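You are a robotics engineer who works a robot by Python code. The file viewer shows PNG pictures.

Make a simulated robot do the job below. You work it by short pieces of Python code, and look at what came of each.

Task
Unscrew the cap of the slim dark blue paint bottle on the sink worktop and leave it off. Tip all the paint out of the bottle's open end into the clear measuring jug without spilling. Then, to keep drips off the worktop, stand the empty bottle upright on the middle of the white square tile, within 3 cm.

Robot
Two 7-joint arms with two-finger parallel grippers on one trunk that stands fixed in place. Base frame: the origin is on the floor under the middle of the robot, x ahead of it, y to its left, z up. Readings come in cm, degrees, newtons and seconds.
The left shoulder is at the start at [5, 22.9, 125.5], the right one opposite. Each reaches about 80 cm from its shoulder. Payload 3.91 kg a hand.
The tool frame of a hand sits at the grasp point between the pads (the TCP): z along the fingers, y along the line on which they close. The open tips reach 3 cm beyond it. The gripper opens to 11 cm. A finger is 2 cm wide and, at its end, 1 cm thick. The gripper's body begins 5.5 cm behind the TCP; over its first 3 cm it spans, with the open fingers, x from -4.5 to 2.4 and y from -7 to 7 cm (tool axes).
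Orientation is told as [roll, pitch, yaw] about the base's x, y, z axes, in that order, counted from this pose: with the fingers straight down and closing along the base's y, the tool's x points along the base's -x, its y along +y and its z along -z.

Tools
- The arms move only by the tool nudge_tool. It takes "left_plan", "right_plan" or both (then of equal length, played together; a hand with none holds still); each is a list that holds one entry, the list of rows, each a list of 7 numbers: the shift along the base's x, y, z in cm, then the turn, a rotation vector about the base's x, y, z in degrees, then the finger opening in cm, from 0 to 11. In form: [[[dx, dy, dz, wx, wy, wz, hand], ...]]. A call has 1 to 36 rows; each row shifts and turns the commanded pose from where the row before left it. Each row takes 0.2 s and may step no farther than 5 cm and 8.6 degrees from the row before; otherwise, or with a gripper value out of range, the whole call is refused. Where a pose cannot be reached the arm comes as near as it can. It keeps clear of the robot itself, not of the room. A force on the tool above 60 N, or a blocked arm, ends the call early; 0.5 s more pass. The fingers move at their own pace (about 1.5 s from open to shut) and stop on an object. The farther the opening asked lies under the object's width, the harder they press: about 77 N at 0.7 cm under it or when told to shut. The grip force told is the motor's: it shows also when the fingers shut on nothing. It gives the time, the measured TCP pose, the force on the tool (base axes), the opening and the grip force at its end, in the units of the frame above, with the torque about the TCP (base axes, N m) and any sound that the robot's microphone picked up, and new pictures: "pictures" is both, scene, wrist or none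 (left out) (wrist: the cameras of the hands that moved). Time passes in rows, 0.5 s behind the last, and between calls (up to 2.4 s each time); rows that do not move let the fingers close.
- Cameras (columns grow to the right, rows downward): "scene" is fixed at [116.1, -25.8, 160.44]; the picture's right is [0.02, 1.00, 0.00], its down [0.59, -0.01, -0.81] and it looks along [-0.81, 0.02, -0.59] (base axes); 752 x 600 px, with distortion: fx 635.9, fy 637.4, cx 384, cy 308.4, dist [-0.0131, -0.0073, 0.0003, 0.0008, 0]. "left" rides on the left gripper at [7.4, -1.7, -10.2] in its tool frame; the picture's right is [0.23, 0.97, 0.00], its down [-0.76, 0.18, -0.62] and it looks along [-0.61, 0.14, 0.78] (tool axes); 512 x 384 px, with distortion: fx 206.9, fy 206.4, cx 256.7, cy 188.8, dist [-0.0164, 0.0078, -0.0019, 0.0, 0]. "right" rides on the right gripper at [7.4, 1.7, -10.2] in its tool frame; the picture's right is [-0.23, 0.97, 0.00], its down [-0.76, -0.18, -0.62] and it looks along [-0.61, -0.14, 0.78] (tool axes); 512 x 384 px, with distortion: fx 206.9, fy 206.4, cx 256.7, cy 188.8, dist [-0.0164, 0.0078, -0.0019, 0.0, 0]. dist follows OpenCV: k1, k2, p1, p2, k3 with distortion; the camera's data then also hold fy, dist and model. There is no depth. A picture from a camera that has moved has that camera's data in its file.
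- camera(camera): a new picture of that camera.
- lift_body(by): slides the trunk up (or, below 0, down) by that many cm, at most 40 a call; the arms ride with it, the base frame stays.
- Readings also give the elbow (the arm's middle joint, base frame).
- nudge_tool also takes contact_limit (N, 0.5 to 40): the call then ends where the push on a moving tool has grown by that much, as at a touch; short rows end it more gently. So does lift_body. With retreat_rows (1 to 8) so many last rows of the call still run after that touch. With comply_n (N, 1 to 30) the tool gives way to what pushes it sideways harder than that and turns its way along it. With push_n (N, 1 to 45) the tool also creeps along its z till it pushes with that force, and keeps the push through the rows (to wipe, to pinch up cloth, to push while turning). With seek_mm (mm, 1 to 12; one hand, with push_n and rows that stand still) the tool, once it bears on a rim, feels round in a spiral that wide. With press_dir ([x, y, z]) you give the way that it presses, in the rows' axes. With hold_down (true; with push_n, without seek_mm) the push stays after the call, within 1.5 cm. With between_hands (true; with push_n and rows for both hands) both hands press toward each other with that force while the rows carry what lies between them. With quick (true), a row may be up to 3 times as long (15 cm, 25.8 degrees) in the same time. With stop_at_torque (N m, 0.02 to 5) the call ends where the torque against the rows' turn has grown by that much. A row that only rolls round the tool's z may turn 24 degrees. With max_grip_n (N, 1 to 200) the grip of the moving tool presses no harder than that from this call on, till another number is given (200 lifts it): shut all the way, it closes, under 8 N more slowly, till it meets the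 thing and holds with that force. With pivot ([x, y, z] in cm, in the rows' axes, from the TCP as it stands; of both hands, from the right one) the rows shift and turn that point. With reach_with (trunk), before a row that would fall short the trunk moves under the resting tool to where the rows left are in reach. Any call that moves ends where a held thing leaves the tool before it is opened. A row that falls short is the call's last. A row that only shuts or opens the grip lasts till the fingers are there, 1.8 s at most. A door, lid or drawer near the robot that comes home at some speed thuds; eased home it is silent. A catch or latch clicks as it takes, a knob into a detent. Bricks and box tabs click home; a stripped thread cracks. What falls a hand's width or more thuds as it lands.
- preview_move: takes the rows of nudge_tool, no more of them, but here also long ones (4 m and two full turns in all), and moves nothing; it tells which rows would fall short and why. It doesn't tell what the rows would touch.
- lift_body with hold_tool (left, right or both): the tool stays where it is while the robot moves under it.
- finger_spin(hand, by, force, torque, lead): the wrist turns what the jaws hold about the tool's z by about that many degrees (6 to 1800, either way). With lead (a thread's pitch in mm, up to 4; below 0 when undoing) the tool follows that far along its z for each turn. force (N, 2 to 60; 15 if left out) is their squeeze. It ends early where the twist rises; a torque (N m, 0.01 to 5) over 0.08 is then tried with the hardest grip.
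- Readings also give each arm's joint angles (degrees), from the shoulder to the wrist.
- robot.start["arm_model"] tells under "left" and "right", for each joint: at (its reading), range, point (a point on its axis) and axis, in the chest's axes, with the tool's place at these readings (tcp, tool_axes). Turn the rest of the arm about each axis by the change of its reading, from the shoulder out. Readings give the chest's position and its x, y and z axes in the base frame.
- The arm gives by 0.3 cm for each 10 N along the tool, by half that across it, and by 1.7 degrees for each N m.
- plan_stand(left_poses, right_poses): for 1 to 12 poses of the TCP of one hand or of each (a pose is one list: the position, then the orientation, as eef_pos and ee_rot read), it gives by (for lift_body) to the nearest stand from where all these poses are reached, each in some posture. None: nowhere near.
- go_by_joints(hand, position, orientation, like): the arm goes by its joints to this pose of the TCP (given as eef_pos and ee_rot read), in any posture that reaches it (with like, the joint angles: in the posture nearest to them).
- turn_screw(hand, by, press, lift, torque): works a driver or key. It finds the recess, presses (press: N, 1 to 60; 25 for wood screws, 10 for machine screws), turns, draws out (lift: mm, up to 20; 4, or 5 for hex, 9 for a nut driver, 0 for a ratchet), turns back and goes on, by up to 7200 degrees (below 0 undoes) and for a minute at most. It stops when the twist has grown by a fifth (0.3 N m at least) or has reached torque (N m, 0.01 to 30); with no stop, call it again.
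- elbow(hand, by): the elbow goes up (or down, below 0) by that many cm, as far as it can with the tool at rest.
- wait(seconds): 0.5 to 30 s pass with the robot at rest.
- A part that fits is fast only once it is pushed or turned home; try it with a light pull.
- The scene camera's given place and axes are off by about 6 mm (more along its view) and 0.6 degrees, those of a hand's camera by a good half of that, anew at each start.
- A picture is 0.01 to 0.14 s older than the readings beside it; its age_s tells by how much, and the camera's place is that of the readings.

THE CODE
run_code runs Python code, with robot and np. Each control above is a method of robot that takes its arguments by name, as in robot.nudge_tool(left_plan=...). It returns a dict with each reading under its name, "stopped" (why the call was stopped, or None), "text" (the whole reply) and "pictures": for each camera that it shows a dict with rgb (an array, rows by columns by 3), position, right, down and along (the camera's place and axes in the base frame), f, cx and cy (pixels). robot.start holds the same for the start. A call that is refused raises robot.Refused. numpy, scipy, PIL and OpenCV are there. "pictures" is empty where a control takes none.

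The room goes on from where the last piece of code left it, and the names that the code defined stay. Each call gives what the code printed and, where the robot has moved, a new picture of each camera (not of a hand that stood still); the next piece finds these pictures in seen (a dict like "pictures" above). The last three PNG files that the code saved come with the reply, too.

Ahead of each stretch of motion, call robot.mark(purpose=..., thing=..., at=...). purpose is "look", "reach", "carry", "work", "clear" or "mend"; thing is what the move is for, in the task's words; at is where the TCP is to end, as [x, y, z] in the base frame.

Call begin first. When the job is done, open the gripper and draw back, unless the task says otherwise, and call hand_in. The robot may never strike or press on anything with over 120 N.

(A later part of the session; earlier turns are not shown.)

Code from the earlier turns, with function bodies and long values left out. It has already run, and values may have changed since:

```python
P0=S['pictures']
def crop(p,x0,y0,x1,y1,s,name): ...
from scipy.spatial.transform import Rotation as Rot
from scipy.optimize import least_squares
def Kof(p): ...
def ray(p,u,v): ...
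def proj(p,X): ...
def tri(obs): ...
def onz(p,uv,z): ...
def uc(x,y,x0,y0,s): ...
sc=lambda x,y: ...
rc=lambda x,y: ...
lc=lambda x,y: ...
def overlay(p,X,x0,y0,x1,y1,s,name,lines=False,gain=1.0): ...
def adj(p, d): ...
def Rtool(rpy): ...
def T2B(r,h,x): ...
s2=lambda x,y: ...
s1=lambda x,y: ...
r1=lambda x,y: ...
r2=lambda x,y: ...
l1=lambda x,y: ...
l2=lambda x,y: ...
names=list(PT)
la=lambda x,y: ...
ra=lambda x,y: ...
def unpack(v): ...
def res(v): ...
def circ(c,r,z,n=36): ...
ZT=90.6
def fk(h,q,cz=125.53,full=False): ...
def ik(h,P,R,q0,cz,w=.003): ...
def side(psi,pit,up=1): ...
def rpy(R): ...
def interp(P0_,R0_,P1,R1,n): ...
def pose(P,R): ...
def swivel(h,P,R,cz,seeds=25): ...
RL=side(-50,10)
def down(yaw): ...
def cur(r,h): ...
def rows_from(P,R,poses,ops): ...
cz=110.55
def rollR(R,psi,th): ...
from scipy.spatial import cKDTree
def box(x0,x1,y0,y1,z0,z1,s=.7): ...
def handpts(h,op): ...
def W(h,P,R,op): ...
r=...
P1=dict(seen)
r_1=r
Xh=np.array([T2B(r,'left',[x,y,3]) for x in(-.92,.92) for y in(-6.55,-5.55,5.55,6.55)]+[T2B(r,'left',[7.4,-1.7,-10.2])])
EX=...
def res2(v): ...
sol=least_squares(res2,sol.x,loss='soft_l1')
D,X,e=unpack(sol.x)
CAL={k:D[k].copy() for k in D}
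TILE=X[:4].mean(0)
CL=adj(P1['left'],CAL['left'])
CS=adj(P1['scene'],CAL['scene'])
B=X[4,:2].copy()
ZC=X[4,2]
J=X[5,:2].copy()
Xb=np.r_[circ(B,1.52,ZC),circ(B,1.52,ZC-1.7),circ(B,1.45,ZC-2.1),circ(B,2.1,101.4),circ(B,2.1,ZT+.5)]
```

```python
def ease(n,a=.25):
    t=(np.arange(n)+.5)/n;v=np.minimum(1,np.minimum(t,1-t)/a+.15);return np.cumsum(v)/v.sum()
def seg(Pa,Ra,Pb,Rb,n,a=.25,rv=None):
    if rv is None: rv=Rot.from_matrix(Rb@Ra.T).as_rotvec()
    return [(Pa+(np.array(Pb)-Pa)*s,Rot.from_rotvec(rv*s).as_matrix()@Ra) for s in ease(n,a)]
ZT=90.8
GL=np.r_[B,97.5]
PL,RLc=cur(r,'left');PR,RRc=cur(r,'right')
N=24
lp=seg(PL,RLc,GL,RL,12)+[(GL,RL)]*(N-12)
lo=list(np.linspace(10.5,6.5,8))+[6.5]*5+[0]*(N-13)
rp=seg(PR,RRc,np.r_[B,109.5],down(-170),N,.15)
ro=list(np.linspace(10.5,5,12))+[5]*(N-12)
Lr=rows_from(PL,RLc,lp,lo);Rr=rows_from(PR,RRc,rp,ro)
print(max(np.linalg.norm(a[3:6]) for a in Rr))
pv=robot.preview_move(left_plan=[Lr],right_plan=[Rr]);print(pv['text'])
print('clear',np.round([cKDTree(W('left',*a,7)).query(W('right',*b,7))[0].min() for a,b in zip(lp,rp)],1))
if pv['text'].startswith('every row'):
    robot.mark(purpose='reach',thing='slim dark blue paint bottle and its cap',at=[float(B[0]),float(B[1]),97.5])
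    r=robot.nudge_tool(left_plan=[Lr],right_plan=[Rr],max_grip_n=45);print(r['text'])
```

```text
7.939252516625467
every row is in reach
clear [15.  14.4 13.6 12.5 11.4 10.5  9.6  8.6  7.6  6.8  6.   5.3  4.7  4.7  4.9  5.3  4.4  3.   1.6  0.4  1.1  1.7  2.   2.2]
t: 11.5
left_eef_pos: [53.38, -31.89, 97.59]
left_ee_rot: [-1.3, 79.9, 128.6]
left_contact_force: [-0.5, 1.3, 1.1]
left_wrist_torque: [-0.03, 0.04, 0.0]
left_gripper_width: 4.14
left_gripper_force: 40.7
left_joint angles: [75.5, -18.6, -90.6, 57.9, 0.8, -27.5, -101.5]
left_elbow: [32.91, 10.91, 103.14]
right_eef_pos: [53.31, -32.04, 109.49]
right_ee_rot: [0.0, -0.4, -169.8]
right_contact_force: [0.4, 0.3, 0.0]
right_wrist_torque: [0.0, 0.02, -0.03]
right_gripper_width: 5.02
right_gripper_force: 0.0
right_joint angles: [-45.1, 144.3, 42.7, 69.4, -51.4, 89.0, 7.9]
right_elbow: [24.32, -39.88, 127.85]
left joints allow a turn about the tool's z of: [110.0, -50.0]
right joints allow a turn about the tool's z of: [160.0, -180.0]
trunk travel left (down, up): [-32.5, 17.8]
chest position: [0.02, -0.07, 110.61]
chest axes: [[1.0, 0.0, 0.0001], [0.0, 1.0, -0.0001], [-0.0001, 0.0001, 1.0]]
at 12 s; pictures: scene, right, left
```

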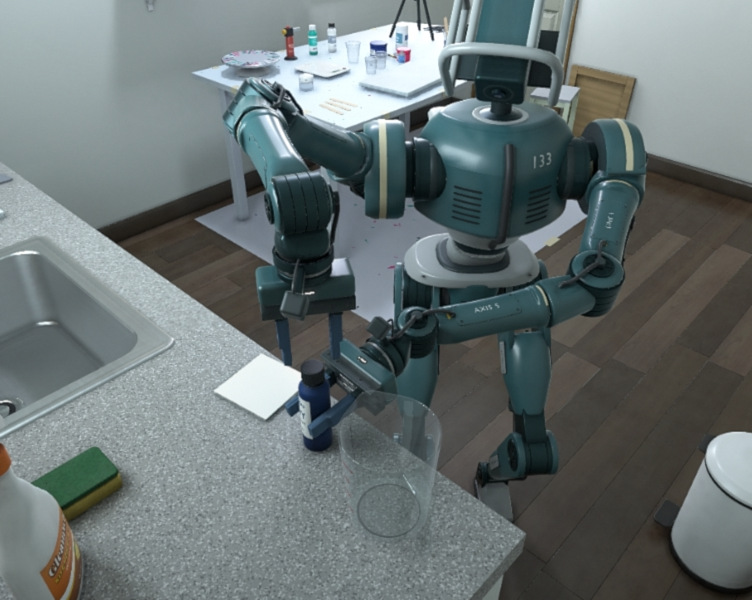

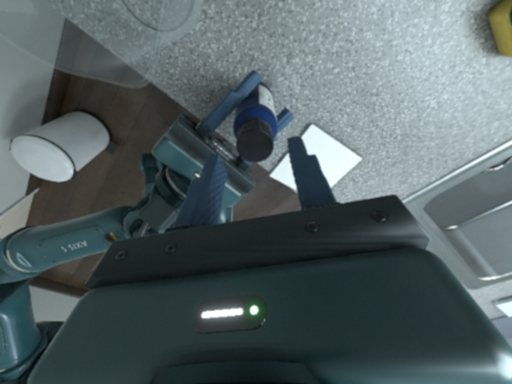

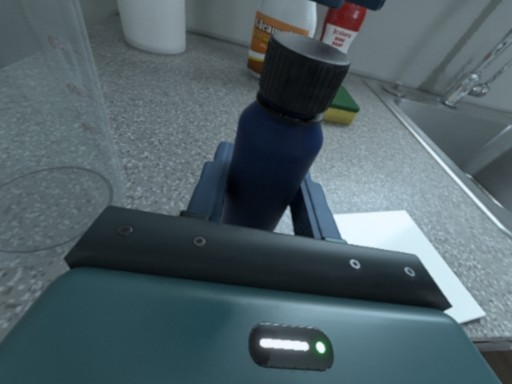

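```python
P2=dict(seen);r_2=r
CL=adj(P2['left'],CAL['left']);CS=adj(P2['scene'],CAL['scene']);CR=adj(P2['right'],CAL['right'])
Xb=np.r_[circ(B,1.52,ZC),circ(B,1.52,ZC-1.7)]
Xt=np.array([T2B(r,'right',[x,y,3]) for x in(-.92,.92) for y in(-2.52,2.52)])
overlay(CR,np.r_[circ(B,1.52,ZC),Xt,X[:4]],190,90,370,210,7,'a.png',gain=1.5)
overlay(CL,np.r_[Xb,Xt],220,0,400,140,6,'b.png',gain=1.6)
overlay(CS,np.r_[Xb,Xt],260,310,380,460,7,'c.png',gain=1.5)
```

```text
at 12 s; pictures: a.png, b.png, c.png
```

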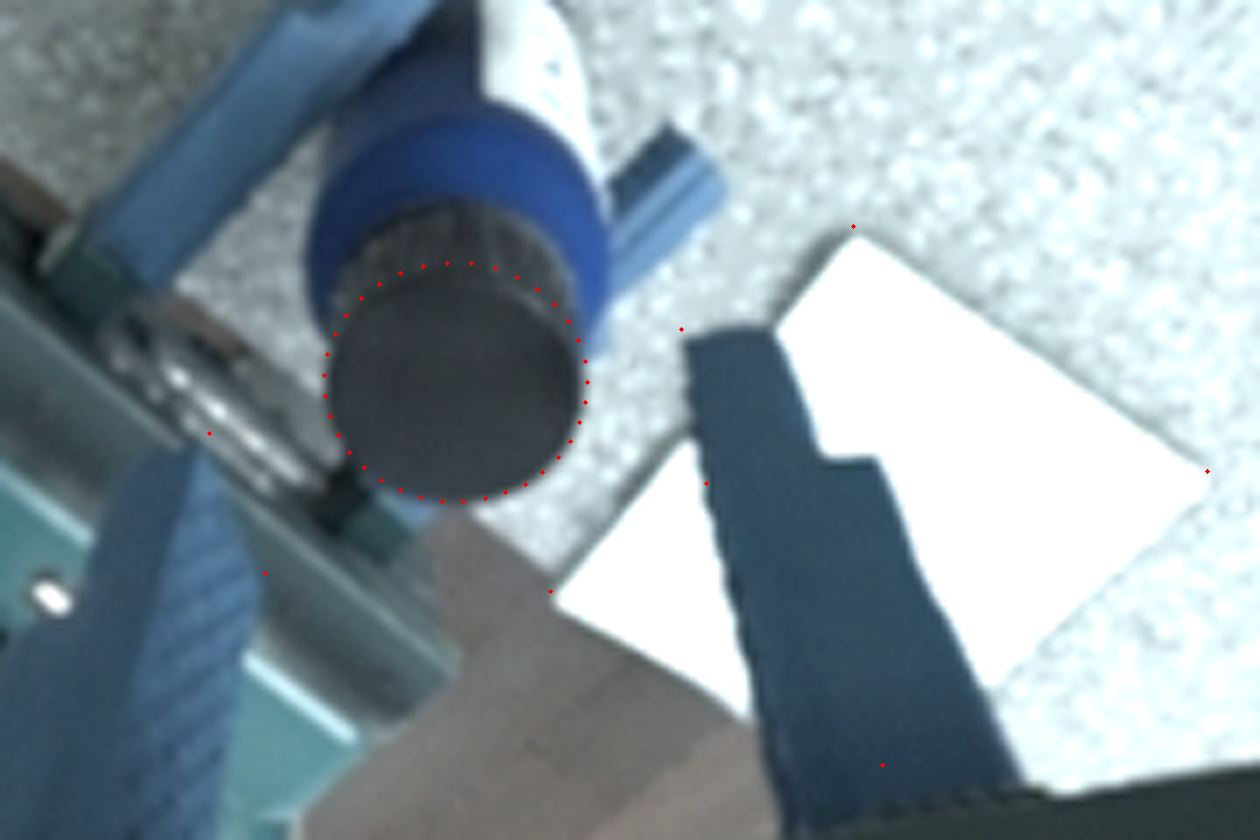

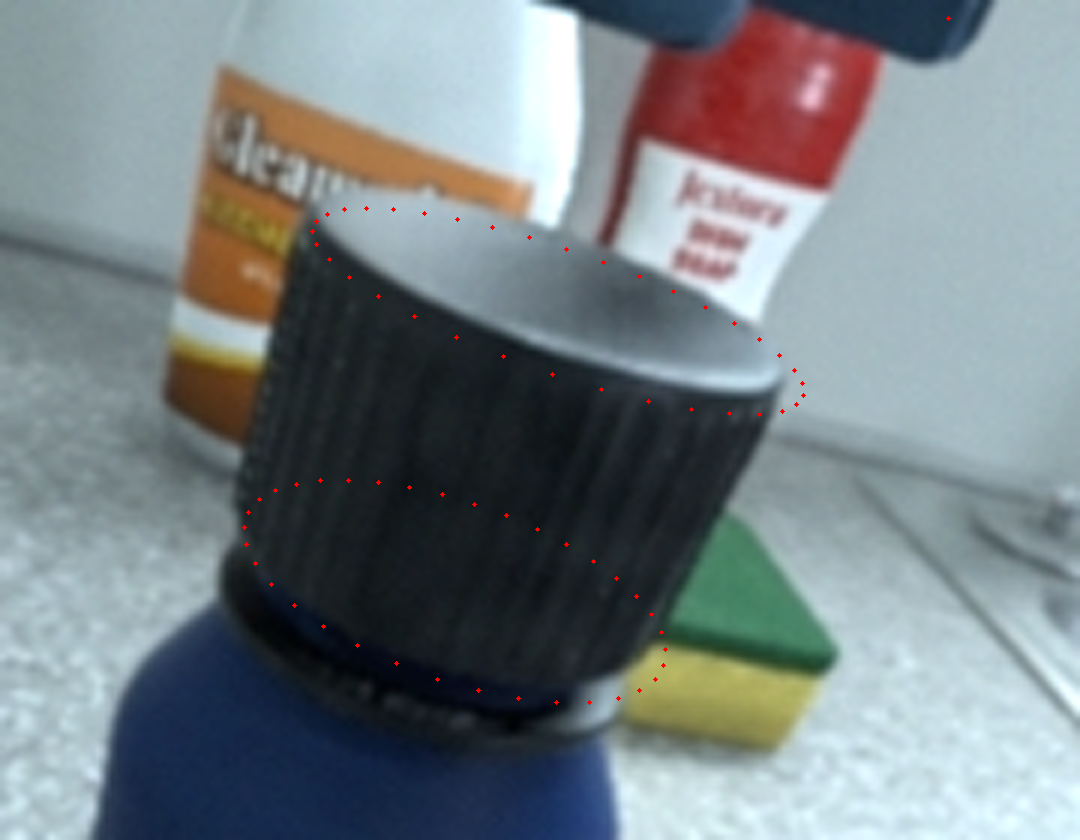

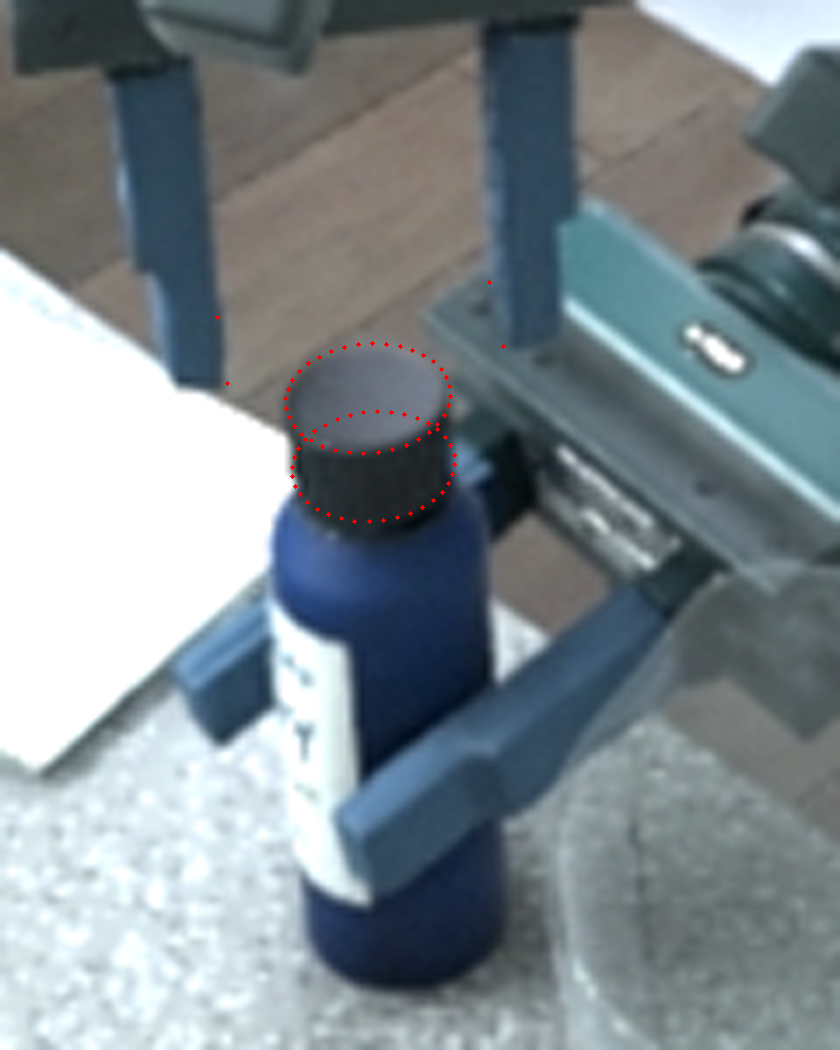

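```python
PR,RRc=cur(r,'right')
tgt=np.array([53.33,-31.97,106.35])
robot.mark(purpose='reach',thing='cap of the paint bottle',at=[float(a) for a in tgt])
rp=seg(PR,RRc,tgt,down(-170),4)
r=robot.nudge_tool(right_plan=[rows_from(PR,RRc,rp,[4.6,4.3,4.0,4.0])]);print(r['text'])
if r['stopped'] is None and np.linalg.norm(r['right_contact_force'])<4:
    robot.mark(purpose='work',thing='cap of the paint bottle',at=[53.33,-31.97,106.9])
    r=robot.finger_spin(hand='right',by=-900,force=25,torque=1.5,lead=-3);print(r['text'])
```

```text
t: 12.8
left_eef_pos: [53.38, -31.89, 97.59]
left_ee_rot: [-1.2, 79.9, 128.8]
left_contact_force: [-1.2, 0.5, 0.2]
left_wrist_torque: [0.04, 0.05, -0.04]
left_gripper_width: 4.14
left_gripper_force: 40.6
left_joint angles: [75.4, -18.6, -90.6, 57.8, 0.6, -27.4, -101.4]
left_elbow: [32.91, 10.91, 103.14]
right_eef_pos: [53.34, -31.96, 106.23]
right_ee_rot: [0.1, 0.1, -170.3]
right_contact_force: [0.5, -0.4, -0.7]
right_wrist_torque: [-0.03, 0.02, -0.03]
right_gripper_width: 4.0
right_gripper_force: 0.0
right_joint angles: [-47.2, 142.2, 43.0, 73.6, -54.0, 84.7, 10.6]
right_elbow: [24.2, -40.95, 126.87]
right joints allow a turn about the tool's z of: [160.0, -190.0]
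trunk travel left (down, up): [-32.5, 17.8]
chest position: [-0.01, 0.1, 110.62]
chest axes: [[1.0, 0.0, 0.0001], [0.0, 1.0, -0.0001], [-0.0001, 0.0001, 1.0]]
t: 59.3
left_eef_pos: [53.45, -31.94, 97.44]
left_ee_rot: [-1.8, 80.0, 128.4]
left_contact_force: [0.0, 0.5, 1.0]
left_wrist_torque: [-0.04, -0.01, 0.0]
left_gripper_width: 4.03
left_gripper_force: 43.5
left_joint angles: [75.3, -18.8, -90.5, 57.6, 0.3, -27.6, -101.3]
left_elbow: [32.82, 10.96, 103.27]
right_eef_pos: [53.35, -31.85, 107.53]
right_ee_rot: [0.3, -0.1, 0.3]
right_contact_force: [-0.4, 0.2, -0.5]
right_wrist_torque: [-0.01, -0.01, 0.03]
right_gripper_width: 2.97
right_gripper_force: 20.4
right_joint angles: [-51.4, 139.5, 53.4, 72.2, -60.0, 90.6, -157.9]
right_elbow: [25.35, -41.46, 125.22]
trunk travel left (down, up): [-32.7, 17.6]
chest position: [0.01, 0.08, 110.61]
chest axes: [[1.0, 0.0, -0.0001], [0.0, 1.0, 0.0001], [0.0001, -0.0001, 1.0]]
fingers rolled: -530.0
strokes: 6
stopped: it has come off its thread and is still held
at 59 s; pictures: scene, right
```

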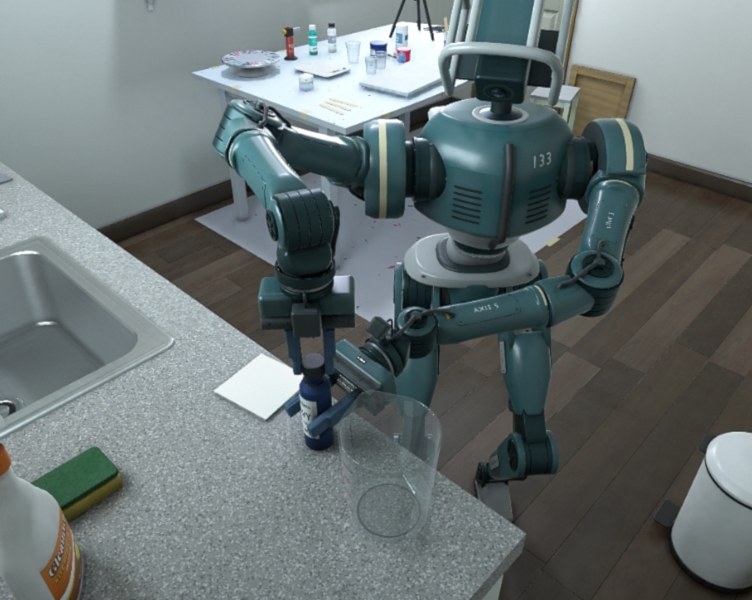

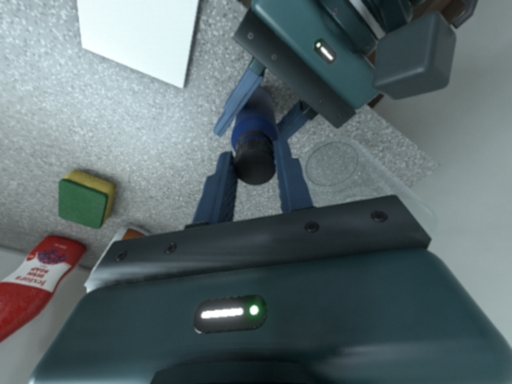

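```python
P3=dict(seen);r_3=r
P3['left']=robot.camera(camera='left')['pictures']['left']
CL=adj(P3['left'],CAL['left']);CS=adj(P3['scene'],CAL['scene']);CR=adj(P3['right'],CAL['right'])
Xt=np.array([T2B(r,'right',[x,y,3]) for x in(-.92,.92) for y in(-1.5,1.5)])
overlay(CL,Xt,200,0,400,160,5,'a.png',gain=1.8)
overlay(CS,np.r_[circ(B,2.1,ZT+.3),Xt],260,310,380,460,7,'b.png',gain=1.5)
```

```text
at 59 s; pictures: a.png, b.png
```

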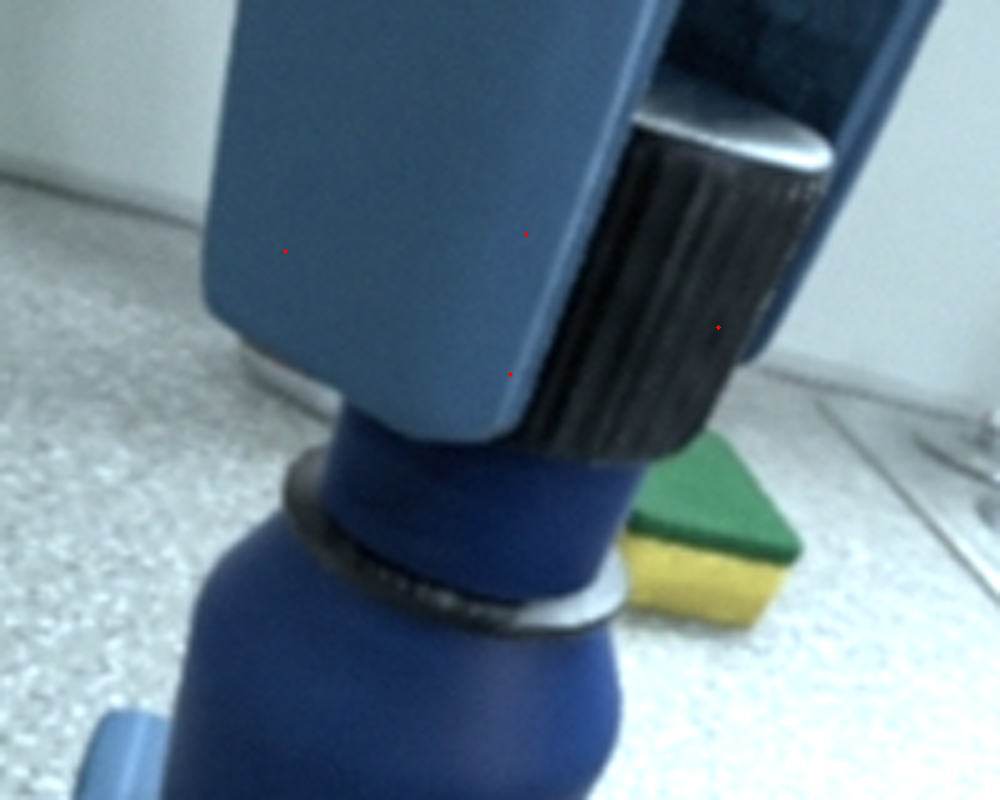

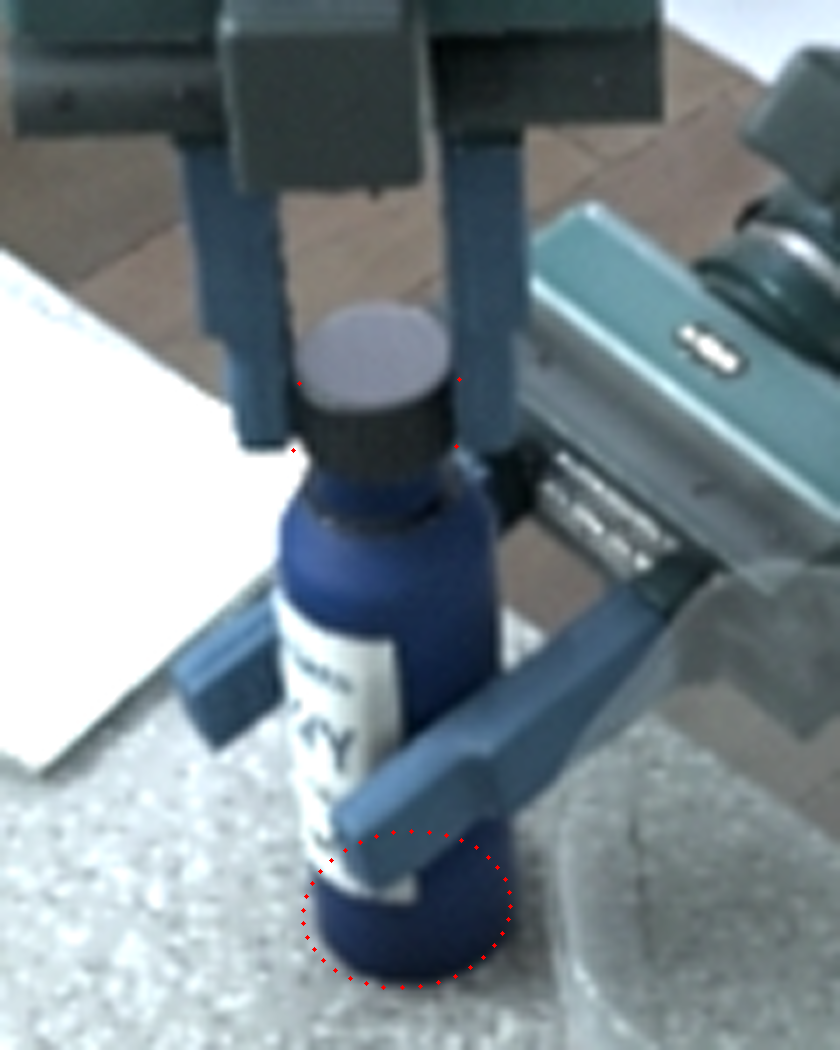

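```python
def handpts(h,op):
    cy=1.9 if h=='right' else -1.9
    return np.r_[box(-1,1,op/2,op/2+1,0,3),box(-1,1,-op/2-1,-op/2,0,3),box(-1,1,op/2,op/2+1.5,-7,0),box(-1,1,-op/2-1.5,-op/2,-7,0),box(-2.4,2.4,-6,6,-11,-5.5),box(-4.5,-2,-1.7,1.7,-10,-5.5),
      box(6.3,10,cy-1.6,cy+1.6,-13,-9.4),box(3,7,-1,1,-14,-11),box(-3.6,3.6,-3.6,3.6,-23,-11,1.2)]
def cyl(c,r0,r1,z0,z1,n=60,m=25): return np.concatenate([circ(c,r0+(r1-r0)*s,z0+(z1-z0)*s,n) for s in np.linspace(0,1,m)])
ZR=105.5
sd=np.array([-6.6,-2.6]);sd/=np.linalg.norm(sd)
JUG=np.r_[cyl(J,4.7,6.0,ZT,ZR,90,30),[np.r_[J+sd*a+np.array([-sd[1],sd[0]])*b*(7.6-a),z] for a in np.linspace(5.5,7.3,6) for b in np.linspace(-1.3,1.3,7) for z in(ZR-1,ZR,ZR+.2)],[np.r_[J-sd*a,z] for a in np.linspace(6,10.5,8) for z in np.linspace(94,ZR,12)]]
B2=B+[-.15,.15]
BOT=np.r_[cyl(B2,2.1,2.1,ZT,101.5),cyl(B2,1.4,1.3,102,104.8,30,6)]
TJ=cKDTree(JUG);TB=cKDTree(BOT)
def top_clear(Q):
    d=np.maximum(0,(75-(Q[:,0]-Q[:,1]))/1.414);hh=np.maximum(0,Q[:,2]-ZT);return np.hypot(d,hh).min()
CAPP=np.array([52.5,-47.5])
q0=np.array(r['right_joint angles'])
for dz in(10,):
 for yaw in(-90,-150):
  q=q0.copy()
  for p,R_ in seg(*cur(r,'right'),np.r_[CAPP,94.3],down(yaw),10): q,e=ik('right',p,R_,q,cz)
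  print('capdown',q,e)
  for psi in(-10,0,10):
    Rg=side(psi,17,-1);G=np.r_[B2,97.8]
    q2,e=ik('right',G-9*Rg[:,2],Rg,np.array([20,70,-30,130,0,-50,80.]),cz+dz)
    out=[]
    for s in np.linspace(0,1,21):
        P_,R_=fk('right',q+(q2-q)*s,cz+dz);Q=W('right',P_,R_,7);out.append([TB.query(Q)[0].min(),TJ.query(Q)[0].min(),top_clear(Q),*P_])
    out=np.array(out);print(dz,yaw,psi,q2,round(e,2),fk('right',q2,cz+dz,True)[2][3],out[:,:3].min(0),out[[5,10,15],3:].ravel())
```

```text
capdown [-58.35 128.86  37.25  65.12 -60.28  75.41 -89.  ] 9.505175303313557e-05
10 -90 -10 [  7.87  66.83 -36.19 136.07 -17.09 -66.27  83.31] 0.0 [  8.42 -50.93 107.61] [ 0.38 10.62  2.06] [ 52.38 -48.49 102.39  51.6  -45.55 101.51  49.46 -39.73 100.97]
10 -90 0 [  4.    80.47 -35.19 134.37 -19.12 -49.49  94.66] 0.0 [  7.07 -53.28 114.41] [ 1.73 11.58  3.01] [ 52.03 -47.44 102.36  50.85 -44.18 101.15  48.72 -38.94 100.76]
10 -90 10 [  8.88  90.78 -42.94 129.82 -31.28 -33.49 111.64] 0.01 [  6.59 -53.92 119.85] [ 3.39 12.47  2.69] [ 51.35 -48.68 102.76  49.48 -46.13 100.75  47.5  -40.52  99.84]
capdown [-55.09 132.13  28.51  65.12 -53.46  72.04 -31.3 ] 0.00019816324813250324
10 -150 -10 [  7.87  66.83 -36.19 136.07 -17.09 -66.27  83.31] 0.0 [  8.42 -50.93 107.61] [ 0.45 10.62  1.63] [ 51.91 -49.27 101.83  51.   -46.42 100.4   49.06 -40.05  99.96]
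10 -150 0 [  4.    80.47 -35.19 134.37 -19.12 -49.49  94.66] 0.0 [  7.07 -53.28 114.41] [ 1.91 11.58  2.23] [ 51.55 -48.29 101.92  50.25 -45.24 100.3   48.3  -39.52  99.92]
10 -150 10 [  8.88  90.78 -42.94 129.82 -31.28 -33.49 111.64] 0.01 [  6.59 -53.92 119.85] [ 3.46 12.47  2.71] [ 50.8  -49.6  102.49  48.8  -47.31 100.19  47.05 -41.29  99.24]
at 59 s; pictures: none, as the robot has not moved
```

```python
c0=adj(P0['scene'],CAL['scene'])
print('sink',onz(c0,(174,341),ZT),onz(c0,(0,437),ZT))
for CAPP in(np.array([46,-54.]),np.array([38,-53.]),np.array([50,-52.])):
 for yaw in(-120,):
  q=q0.copy()
  for p,R_ in seg(*cur(r,'right'),np.r_[CAPP,94.3],down(yaw),10): q,e=ik('right',p,R_,q,cz)
  print(CAPP,'capdown',q,e)
  for dz,psi,so,up in((12,0,11,2),(12,10,11,2),(12,10,10,1)):
    Rg=side(psi,17,-1);G=np.r_[B2,97.8]
    q2,e=ik('right',G-so*Rg[:,2]+[0,0,up],Rg,np.array([20,70,-30,130,0,-50,80.]),cz+dz)
    out=[]
    for s in np.linspace(0,1,21):
        P_,R_=fk('right',q+(q2-q)*s,cz+dz);Q=W('right',P_,R_,7);out.append([TB.query(Q)[0].min(),TJ.query(Q)[0].min(),top_clear(Q),*P_])
    out=np.array(out);print('  ',dz,yaw,psi,q2,round(e,2),out[:,:3].min(0),out[[5,10,15],3:].ravel())
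```

```text
sink [ 30.3  -57.55  90.8 ] [ 51.53 -77.61  90.8 ]
[ 46. -54.] capdown [-46.87 115.97  29.9   72.57 -66.84  77.2  -63.59] 0.00014367035540772
   12 -120 0 [  4.92  85.92 -39.36 138.1  -22.43 -51.9  100.99] 0.0 [ 2.67 12.07  5.37] [ 48.05 -48.07 102.58  48.71 -41.13 102.03  47.2  -35.78 103.  ]
   12 -120 10 [ 13.07  95.79 -50.14 133.   -36.65 -35.45 118.72] 0.01 [ 4.83 13.79  4.98] [ 47.1  -50.08 102.96  47.04 -44.23 101.27  45.76 -38.29 101.64]
   12 -120 10 [  8.78  91.96 -45.72 130.35 -36.1  -34.78 116.  ] 0.01 [ 4.3  13.05  4.17] [ 47.07 -50.29 102.56  47.27 -44.5  100.6   46.35 -38.46 100.69]
[ 38. -53.] capdown [-29.05  93.67  30.88  93.38 -86.68  91.59 -54.74] 0.0002955455461733845
   12 -120 0 [  4.92  85.92 -39.36 138.1  -22.43 -51.9  100.99] 0.0 [2.65 8.93 7.33] [ 43.59 -40.7  103.25  46.11 -31.51 105.03  46.38 -29.29 106.3 ]
   12 -120 10 [ 13.07  95.79 -50.14 133.   -36.65 -35.45 118.72] 0.01 [ 1.79 10.06  6.37] [ 42.83 -42.94 102.79  44.79 -34.63 102.62  44.98 -31.44 103.62]
   12 -120 10 [  8.78  91.96 -45.72 130.35 -36.1  -34.78 116.  ] 0.01 [1.03 9.68 5.21] [ 42.84 -43.18 102.49  45.13 -34.99 102.14  45.67 -31.72 102.86]
[ 50. -52.] capdown [-54.48 124.4   32.27  64.74 -60.18  75.48 -64.71] 0.00012675641451376102
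   12 -120 0 [  4.92  85.92 -39.36 138.1  -22.43 -51.9  100.99] 0.0 [ 2.95 12.51  4.98] [ 50.37 -49.47 103.23  49.65 -44.13 101.87  47.41 -37.99 102.25]
   12 -120 10 [ 13.07  95.79 -50.14 133.   -36.65 -35.45 118.72] 0.01 [ 5.11 13.79  4.92] [ 49.47 -51.35 103.92  47.99 -47.19 101.7   45.96 -40.62 101.32]
   12 -120 10 [  8.78  91.96 -45.72 130.35 -36.1  -34.78 116.  ] 0.01 [ 4.3  13.05  3.92] [ 49.43 -51.56 103.49  48.18 -47.43 100.96  46.53 -40.76 100.32]
at 59 s; pictures: none, as the robot has not moved
```

```python
def bez(C,s):
    C=[np.array(c,float) for c in C]
    while len(C)>1: C=[a*(1-s)+b*s for a,b in zip(C[:-1],C[1:])]
    return C[0]
def bezpath(C,Ra,Rb,n,a=.25,r0=0,r1=1):
    t=np.linspace(0,1,400);Q=np.array([bez(C,s) for s in t]);L=np.r_[0,np.cumsum(np.linalg.norm(np.diff(Q,axis=0),axis=1))];L/=L[-1]
    rv=Rot.from_matrix(Rb@Ra.T).as_rotvec();out=[]
    for s in ease(n,a):
        u=np.clip((s-r0)/(r1-r0),0,1)
        out.append((bez(C,np.interp(s,L,t)),Rot.from_rotvec(rv*u).as_matrix()@Ra))
    return out
CAPP=np.array([50,-52.])
PL,RLc=cur(r,'left');PR,RRc=cur(r,'right')
up=[(PR+[0,0,d],RRc) for d in(.4,1.0,1.7,2.4)]
A=up[-1][0]
rp=up+bezpath([A,A+[0,0,3],np.r_[CAPP,113],np.r_[CAPP,95.4]],RRc,down(-120),22,.2,0,.95)
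lp=[(PL,RLc)]*11+bezpath([PL,PL-17*RLc[:,2],[44,-5,103]],RLc,RL,15)
lo=[0]*6+[4.6,5.5,6.5,7.5,8]+[8]*15
Lr=rows_from(PL,RLc,lp,lo);Rr=rows_from(PR,RRc,rp,0)
print(max(np.linalg.norm(a[3:6]) for a in Rr),max(np.linalg.norm(a[:3]) for a in Rr+Lr))
pv=robot.preview_move(left_plan=[Lr],right_plan=[Rr]);print(pv['text'])
capc=cyl([0,0],1.52,1.52,1.8,3.5,20,4)
c1=[cKDTree(W('left',*a,o if o else 4.1)).query(W('right',*b,3))[0].min() for a,b,o in zip(lp,rp,lo)]
c2=[TB.query(np.r_[W('right',*b,3),capc@b[1].T+b[0]])[0].min() for b in rp]
c3=[TJ.query(np.r_[W('right',*b,3),W('left',*a,8)])[0].min() for a,b in zip(lp,rp)]
c4=[TB.query(W('left',*a,8))[0].min() for a in lp]
for c in(c1,c2,c3,c4):print(np.round(c,1))
ok=pv['text'].startswith('every row') and min(c1)>1.5 and min(c2[3:])>1 and min(c3)>2 and min(c4)>1
print(ok)
if ok:
    robot.mark(purpose='carry',thing='cap of the paint bottle',at=[50,-52,94.3])
    r=robot.nudge_tool(left_plan=[Lr],right_plan=[Rr],max_grip_n=25);print(r['text'])
```

```text
6.722747582471362 2.4296179970923317
every row is in reach
[ 4.5  4.5  4.5  4.6  4.8  5.4  6.2  7.4  8.9 10.1 10.   9.9 10.2 11.5 13.8 16.7 19.  19.9 21.4 23.5 25.9 28.7 31.5 33.7 34.8 35.4]
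[ 0.2  0.2  0.9  1.6  2.   2.5  2.9  3.2  3.8  4.3  5.2  6.4  7.7  9.1 10.5 11.6 11.9 11.3 10.9 10.4 10.1 10.  10.3 10.6 10.4 10.3]
[ 4.2  4.2  4.2  4.2  4.2  4.2  4.2  4.2  4.2  4.2  4.2  4.3  4.4  4.7  4.9  5.6  6.5  7.7  9.1 10.5 12.1 13.7 15.3 16.6 17.3 17.3]
[ 1.8  1.8  1.8  1.8  1.8  1.8  1.8  1.8  1.8  1.8  1.8  1.7  1.7  1.7  2.4  4.   5.9  8.  10.1 12.2 14.3 16.4 18.5 20.2 21.3 21.9]
True
t: 65.0
left_eef_pos: [44.08, -4.96, 103.22]
left_ee_rot: [-1.7, 80.0, 128.5]
left_contact_force: [-0.1, 1.1, -0.1]
left_wrist_torque: [0.0, 0.02, 0.01]
left_gripper_width: 7.98
left_gripper_force: 0.0
left_joint angles: [80.4, 35.8, -89.6, 127.7, 6.1, -43.0, -102.1]
left_elbow: [30.91, 39.13, 106.32]
right_eef_pos: [49.88, -52.19, 95.27]
right_ee_rot: [0.3, 0.1, -119.7]
right_contact_force: [-0.5, 0.0, 0.2]
right_wrist_torque: [-0.02, 0.0, -0.05]
right_gripper_width: 2.97
right_gripper_force: 21.0
right_joint angles: [-53.6, 123.8, 33.2, 65.0, -61.2, 76.6, -64.7]
right_elbow: [20.62, -48.16, 120.16]
left joints allow a turn about the tool's z of: [150.0, -210.0]
right joints allow a turn about the tool's z of: [250.0, -110.0]
trunk travel left (down, up): [-32.7, 17.6]
chest position: [-0.06, -0.07, 110.74]
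chest axes: [[1.0, 0.0, -0.0001], [0.0, 1.0, 0.0], [0.0001, 0.0, 1.0]]
at 65 s; pictures: scene, right, left
```

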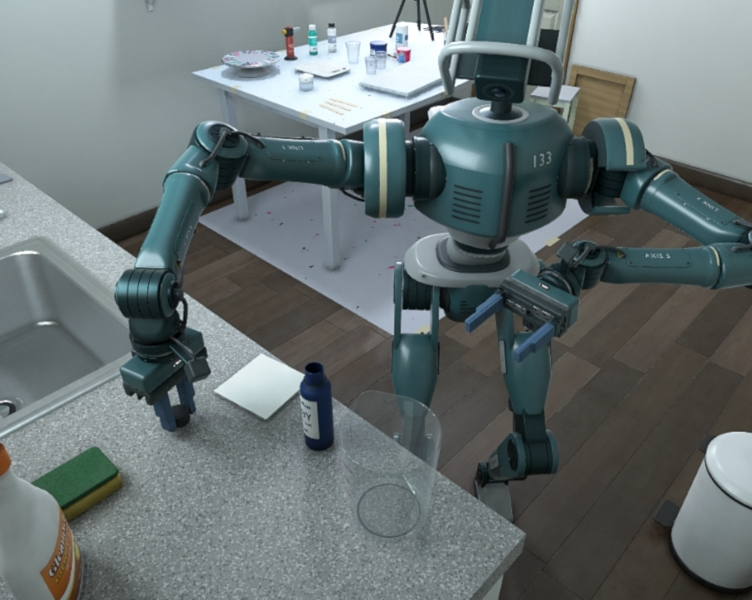

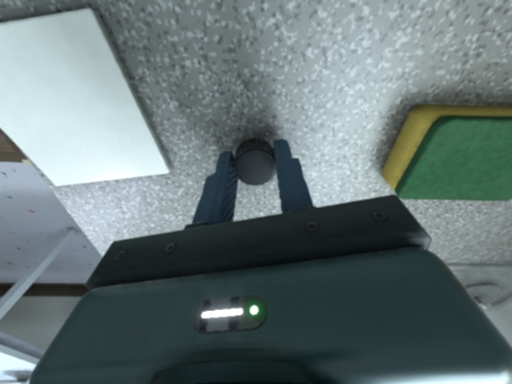

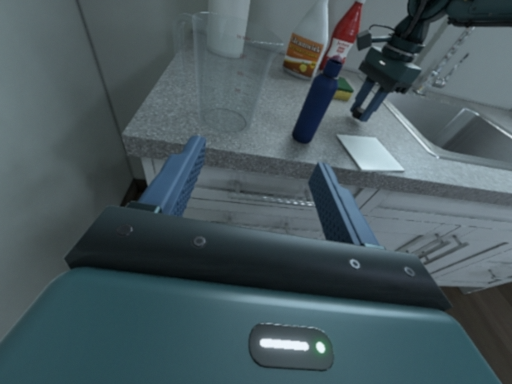

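```python
P4=dict(seen);r_4=r
robot.mark(purpose='carry',thing='cap of the paint bottle',at=[49.9,-52.2,94.3])
r=robot.nudge_tool(right_plan=[[[0,0,-.4,0,0,0,0]]+[[0,0,-.2,0,0,0,0]]*6],contact_limit=3);print(r['text'])
CL=adj(P4['left'],CAL['left']);CS=adj(P4['scene'],CAL['scene'])
overlay(CL,np.r_[circ(J,5.9,105.5),circ(J,4.03,90.8),circ(B2,1.25,104.75,12)],160,0,360,150,6,'a.png',gain=1.3)
overlay(CS,np.r_[circ(B2,1.25,104.75,16),circ(B2,2.07,ZT+.3)],280,350,350,460,9,'b.png',gain=1.8)
```

```text
t: 66.9
left_eef_pos: [44.05, -5.0, 103.23]
left_ee_rot: [-1.7, 80.0, 128.5]
left_contact_force: [0.1, 1.2, -1.2]
left_wrist_torque: [-0.01, -0.01, 0.01]
left_gripper_width: 7.98
left_gripper_force: 0.0
left_joint angles: [80.5, 35.7, -89.6, 127.7, 6.1, -43.1, -102.1]
left_elbow: [30.91, 39.13, 106.32]
right_eef_pos: [49.98, -52.19, 94.16]
right_ee_rot: [0.3, 0.1, -119.7]
right_contact_force: [-0.8, 0.1, 0.9]
right_wrist_torque: [-0.02, -0.01, -0.01]
right_gripper_width: 2.97
right_gripper_force: 20.2
right_joint angles: [-54.9, 123.7, 33.0, 65.2, -61.0, 75.0, -64.7]
right_elbow: [20.68, -48.28, 119.78]
right joints allow a turn about the tool's z of: [250.0, -110.0]
trunk travel left (down, up): [-32.8, 17.5]
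chest position: [-0.07, -0.07, 110.73]
chest axes: [[1.0, 0.0, 0.0001], [0.0, 1.0, 0.0], [-0.0001, 0.0, 1.0]]
stopped in row 7 (right hand): the force on the tool changed by as much as was asked; the commanded pose now lies on the row's line, as far along as the tool got
at 67 s; pictures: scene, right, a.png, b.png
```

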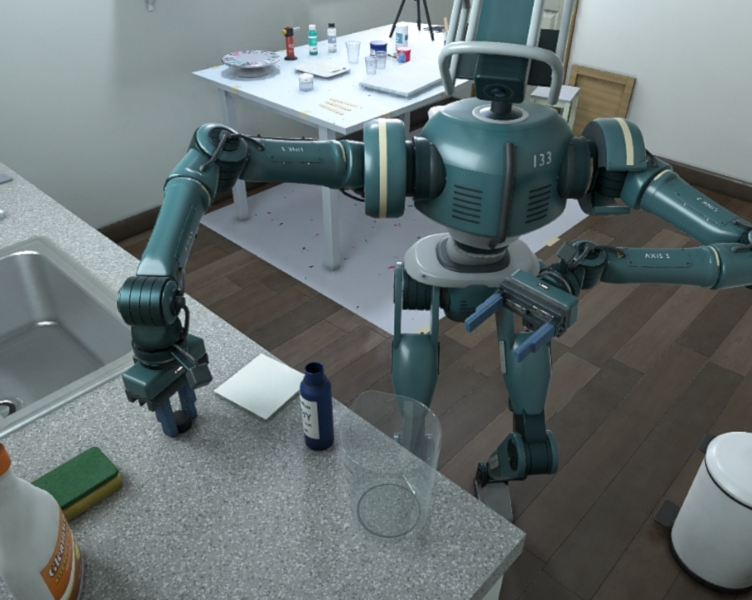

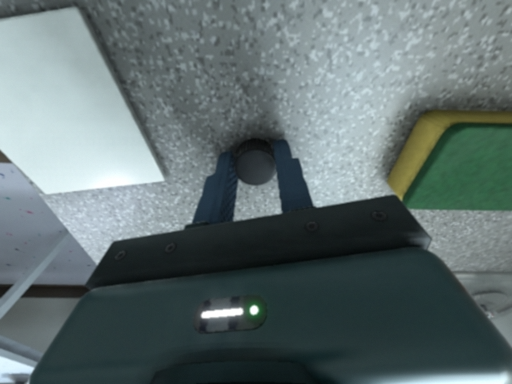

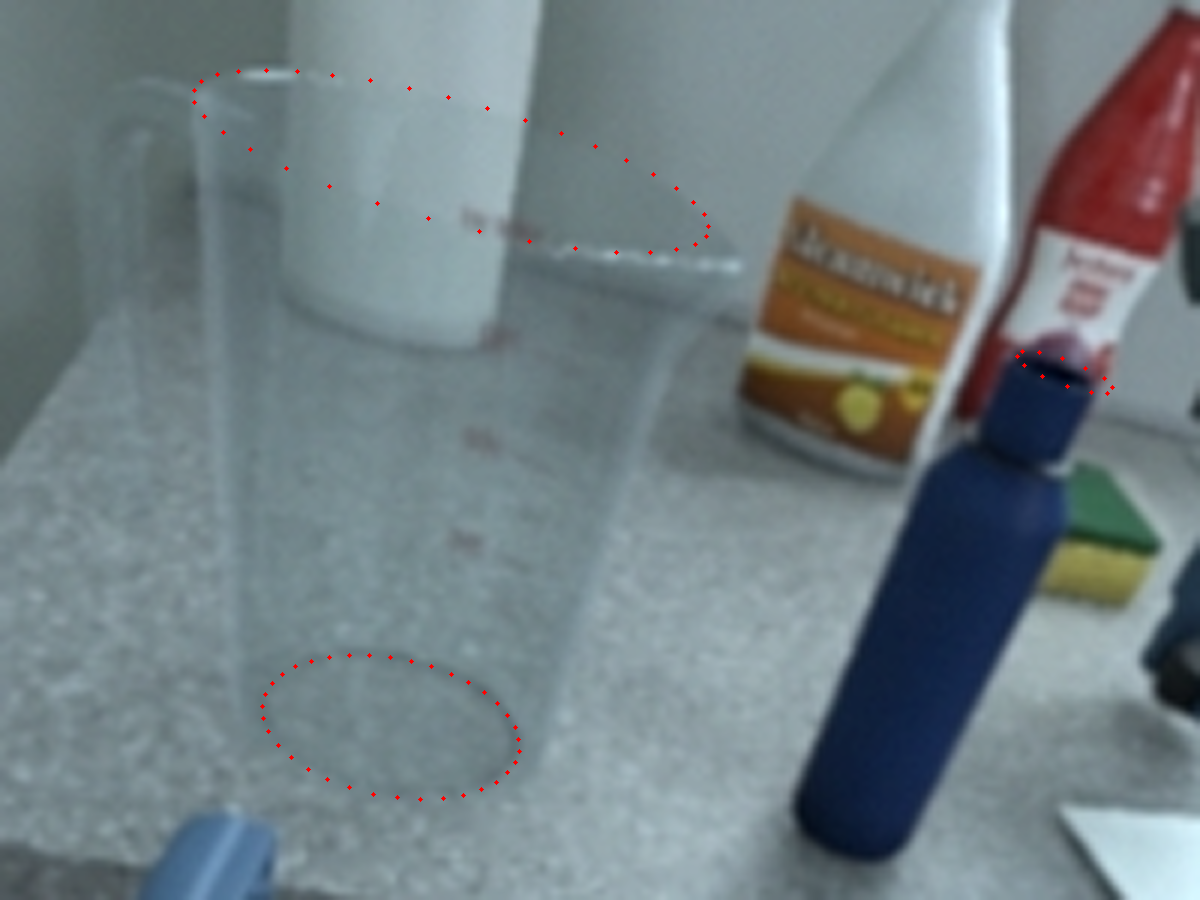

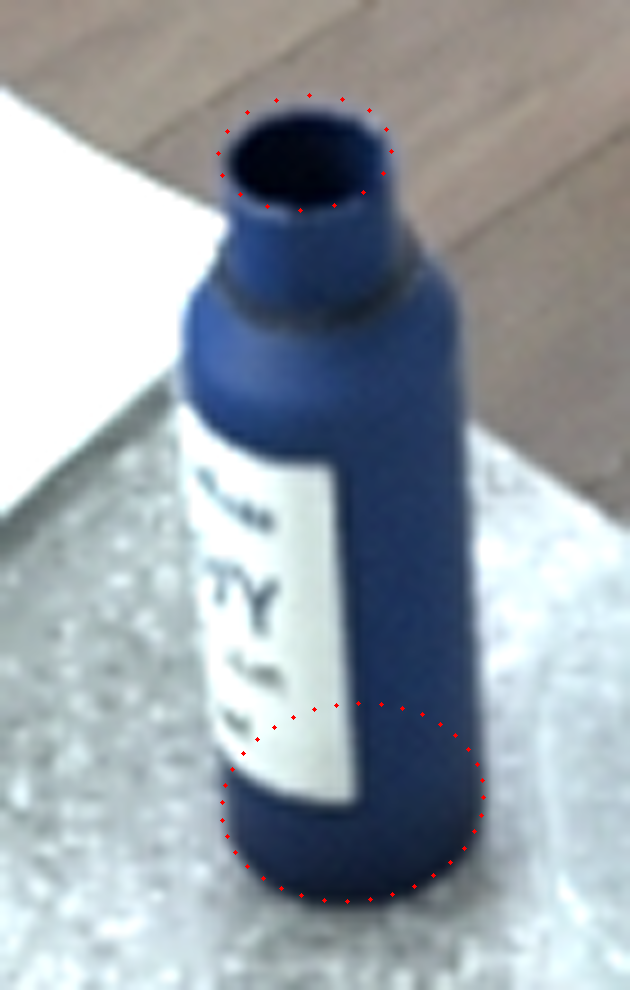

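```python
robot.mark(purpose='clear',thing='cap of the paint bottle',at=[50,-52.2,106.5])
r=robot.nudge_tool(right_plan=[[[0,0,0,0,0,0,4.5],[0,0,0,0,0,0,6],[0,0,.3,0,0,0,7]]]);print(r['right_gripper_width'],r['stopped'])
r=robot.lift_body(by=12);print(r['text'])
cz=r['chest position'][2]
B2=np.array([53.25,-31.8]);BOT=np.r_[cyl(B2,2.1,2.1,ZT,101.5),cyl(B2,1.4,1.3,102,104.8,30,6)];TB=cKDTree(BOT)
q=np.array(r['right_joint angles'])
Rg=side(8,17,-1);G=np.r_[B2,97.8];preR=G-10.5*Rg[:,2]+[0,0,1.5]
q2,e=ik('right',preR,Rg,np.array([10,85,-42,130,-30,-40,110.]),cz)
out=[]
for s in np.linspace(0,1,31):
    P_,R_=fk('right',q+(q2-q)*s,cz);Q=W('right',P_,R_,7);out.append([TB.query(Q)[0].min(),TJ.query(Q)[0].min(),top_clear(Q)])
out=np.array(out);print(q2,e,preR,out.min(0))
if e<.1 and out.min()>3:
    robot.mark(purpose='reach',thing='slim dark blue paint bottle',at=[float(a) for a in G])
    try:
        r=robot.go_by_joints(hand='right',position=[float(a) for a in preR],orientation=[float(a) for a in rpy(Rg)],like=[float(a) for a in q2]);print(r['text'])
    except robot.Refused as ex: print('refused',ex)
```

```text
6.96 None
t: 70.3
left_eef_pos: [44.17, -5.06, 115.14]
left_ee_rot: [-1.5, 80.0, 128.5]
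left_contact_force: [-1.5, -0.8, 0.6]
left_wrist_torque: [0.02, 0.02, -0.01]
left_gripper_width: 7.98
left_gripper_force: 0.0
left_joint angles: [80.3, 35.7, -89.5, 127.6, 6.1, -43.1, -102.2]
left_elbow: [31.06, 39.34, 118.28]
right_eef_pos: [50.02, -52.17, 106.43]
right_ee_rot: [0.3, 0.1, -119.7]
right_contact_force: [-0.4, -0.4, 0.5]
right_wrist_torque: [0.0, 0.01, 0.03]
right_gripper_width: 6.96
right_gripper_force: 0.0
right_joint angles: [-54.7, 124.0, 32.8, 64.9, -60.8, 75.3, -64.9]
right_elbow: [20.68, -48.07, 132.16]
trunk travel left (down, up): [-44.8, 5.5]
chest position: [0.05, -0.04, 122.69]
chest axes: [[1.0, 0.0, -0.0002], [0.0, 1.0, 0.0001], [0.0002, -0.0001, 1.0]]
[  7.93  92.15 -44.72 132.62 -32.91 -38.28 113.46] 0.000758174453885916 [ 43.31 -33.2  102.37] [ 4.35 13.12  4.61]
t: 74.4
left_eef_pos: [44.05, -5.01, 115.22]
left_ee_rot: [-1.7, 80.0, 128.3]
left_contact_force: [0.9, -0.1, 0.3]
left_wrist_torque: [0.0, -0.02, 0.03]
left_gripper_width: 7.98
left_gripper_force: 0.1
left_joint angles: [80.3, 35.7, -89.5, 127.6, 6.0, -43.1, -102.2]
left_elbow: [31.01, 39.42, 118.63]
right_eef_pos: [43.22, -33.22, 102.38]
right_ee_rot: [0.1, -73.0, 7.9]
right_contact_force: [-0.2, -0.3, -0.4]
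right_wrist_torque: [0.01, 0.03, 0.02]
right_gripper_width: 6.96
right_gripper_force: 0.1
right_joint angles: [2.4, 92.1, -39.6, 132.4, -33.4, -38.4, 114.0]
right_elbow: [6.44, -53.82, 122.57]
trunk travel left (down, up): [-44.8, 5.5]
chest position: [0.12, 0.02, 122.78]
chest axes: [[1.0, 0.0, 0.0], [0.0, 1.0, 0.0], [0.0, 0.0, 1.0]]
at 74 s; pictures: scene, right, left
```

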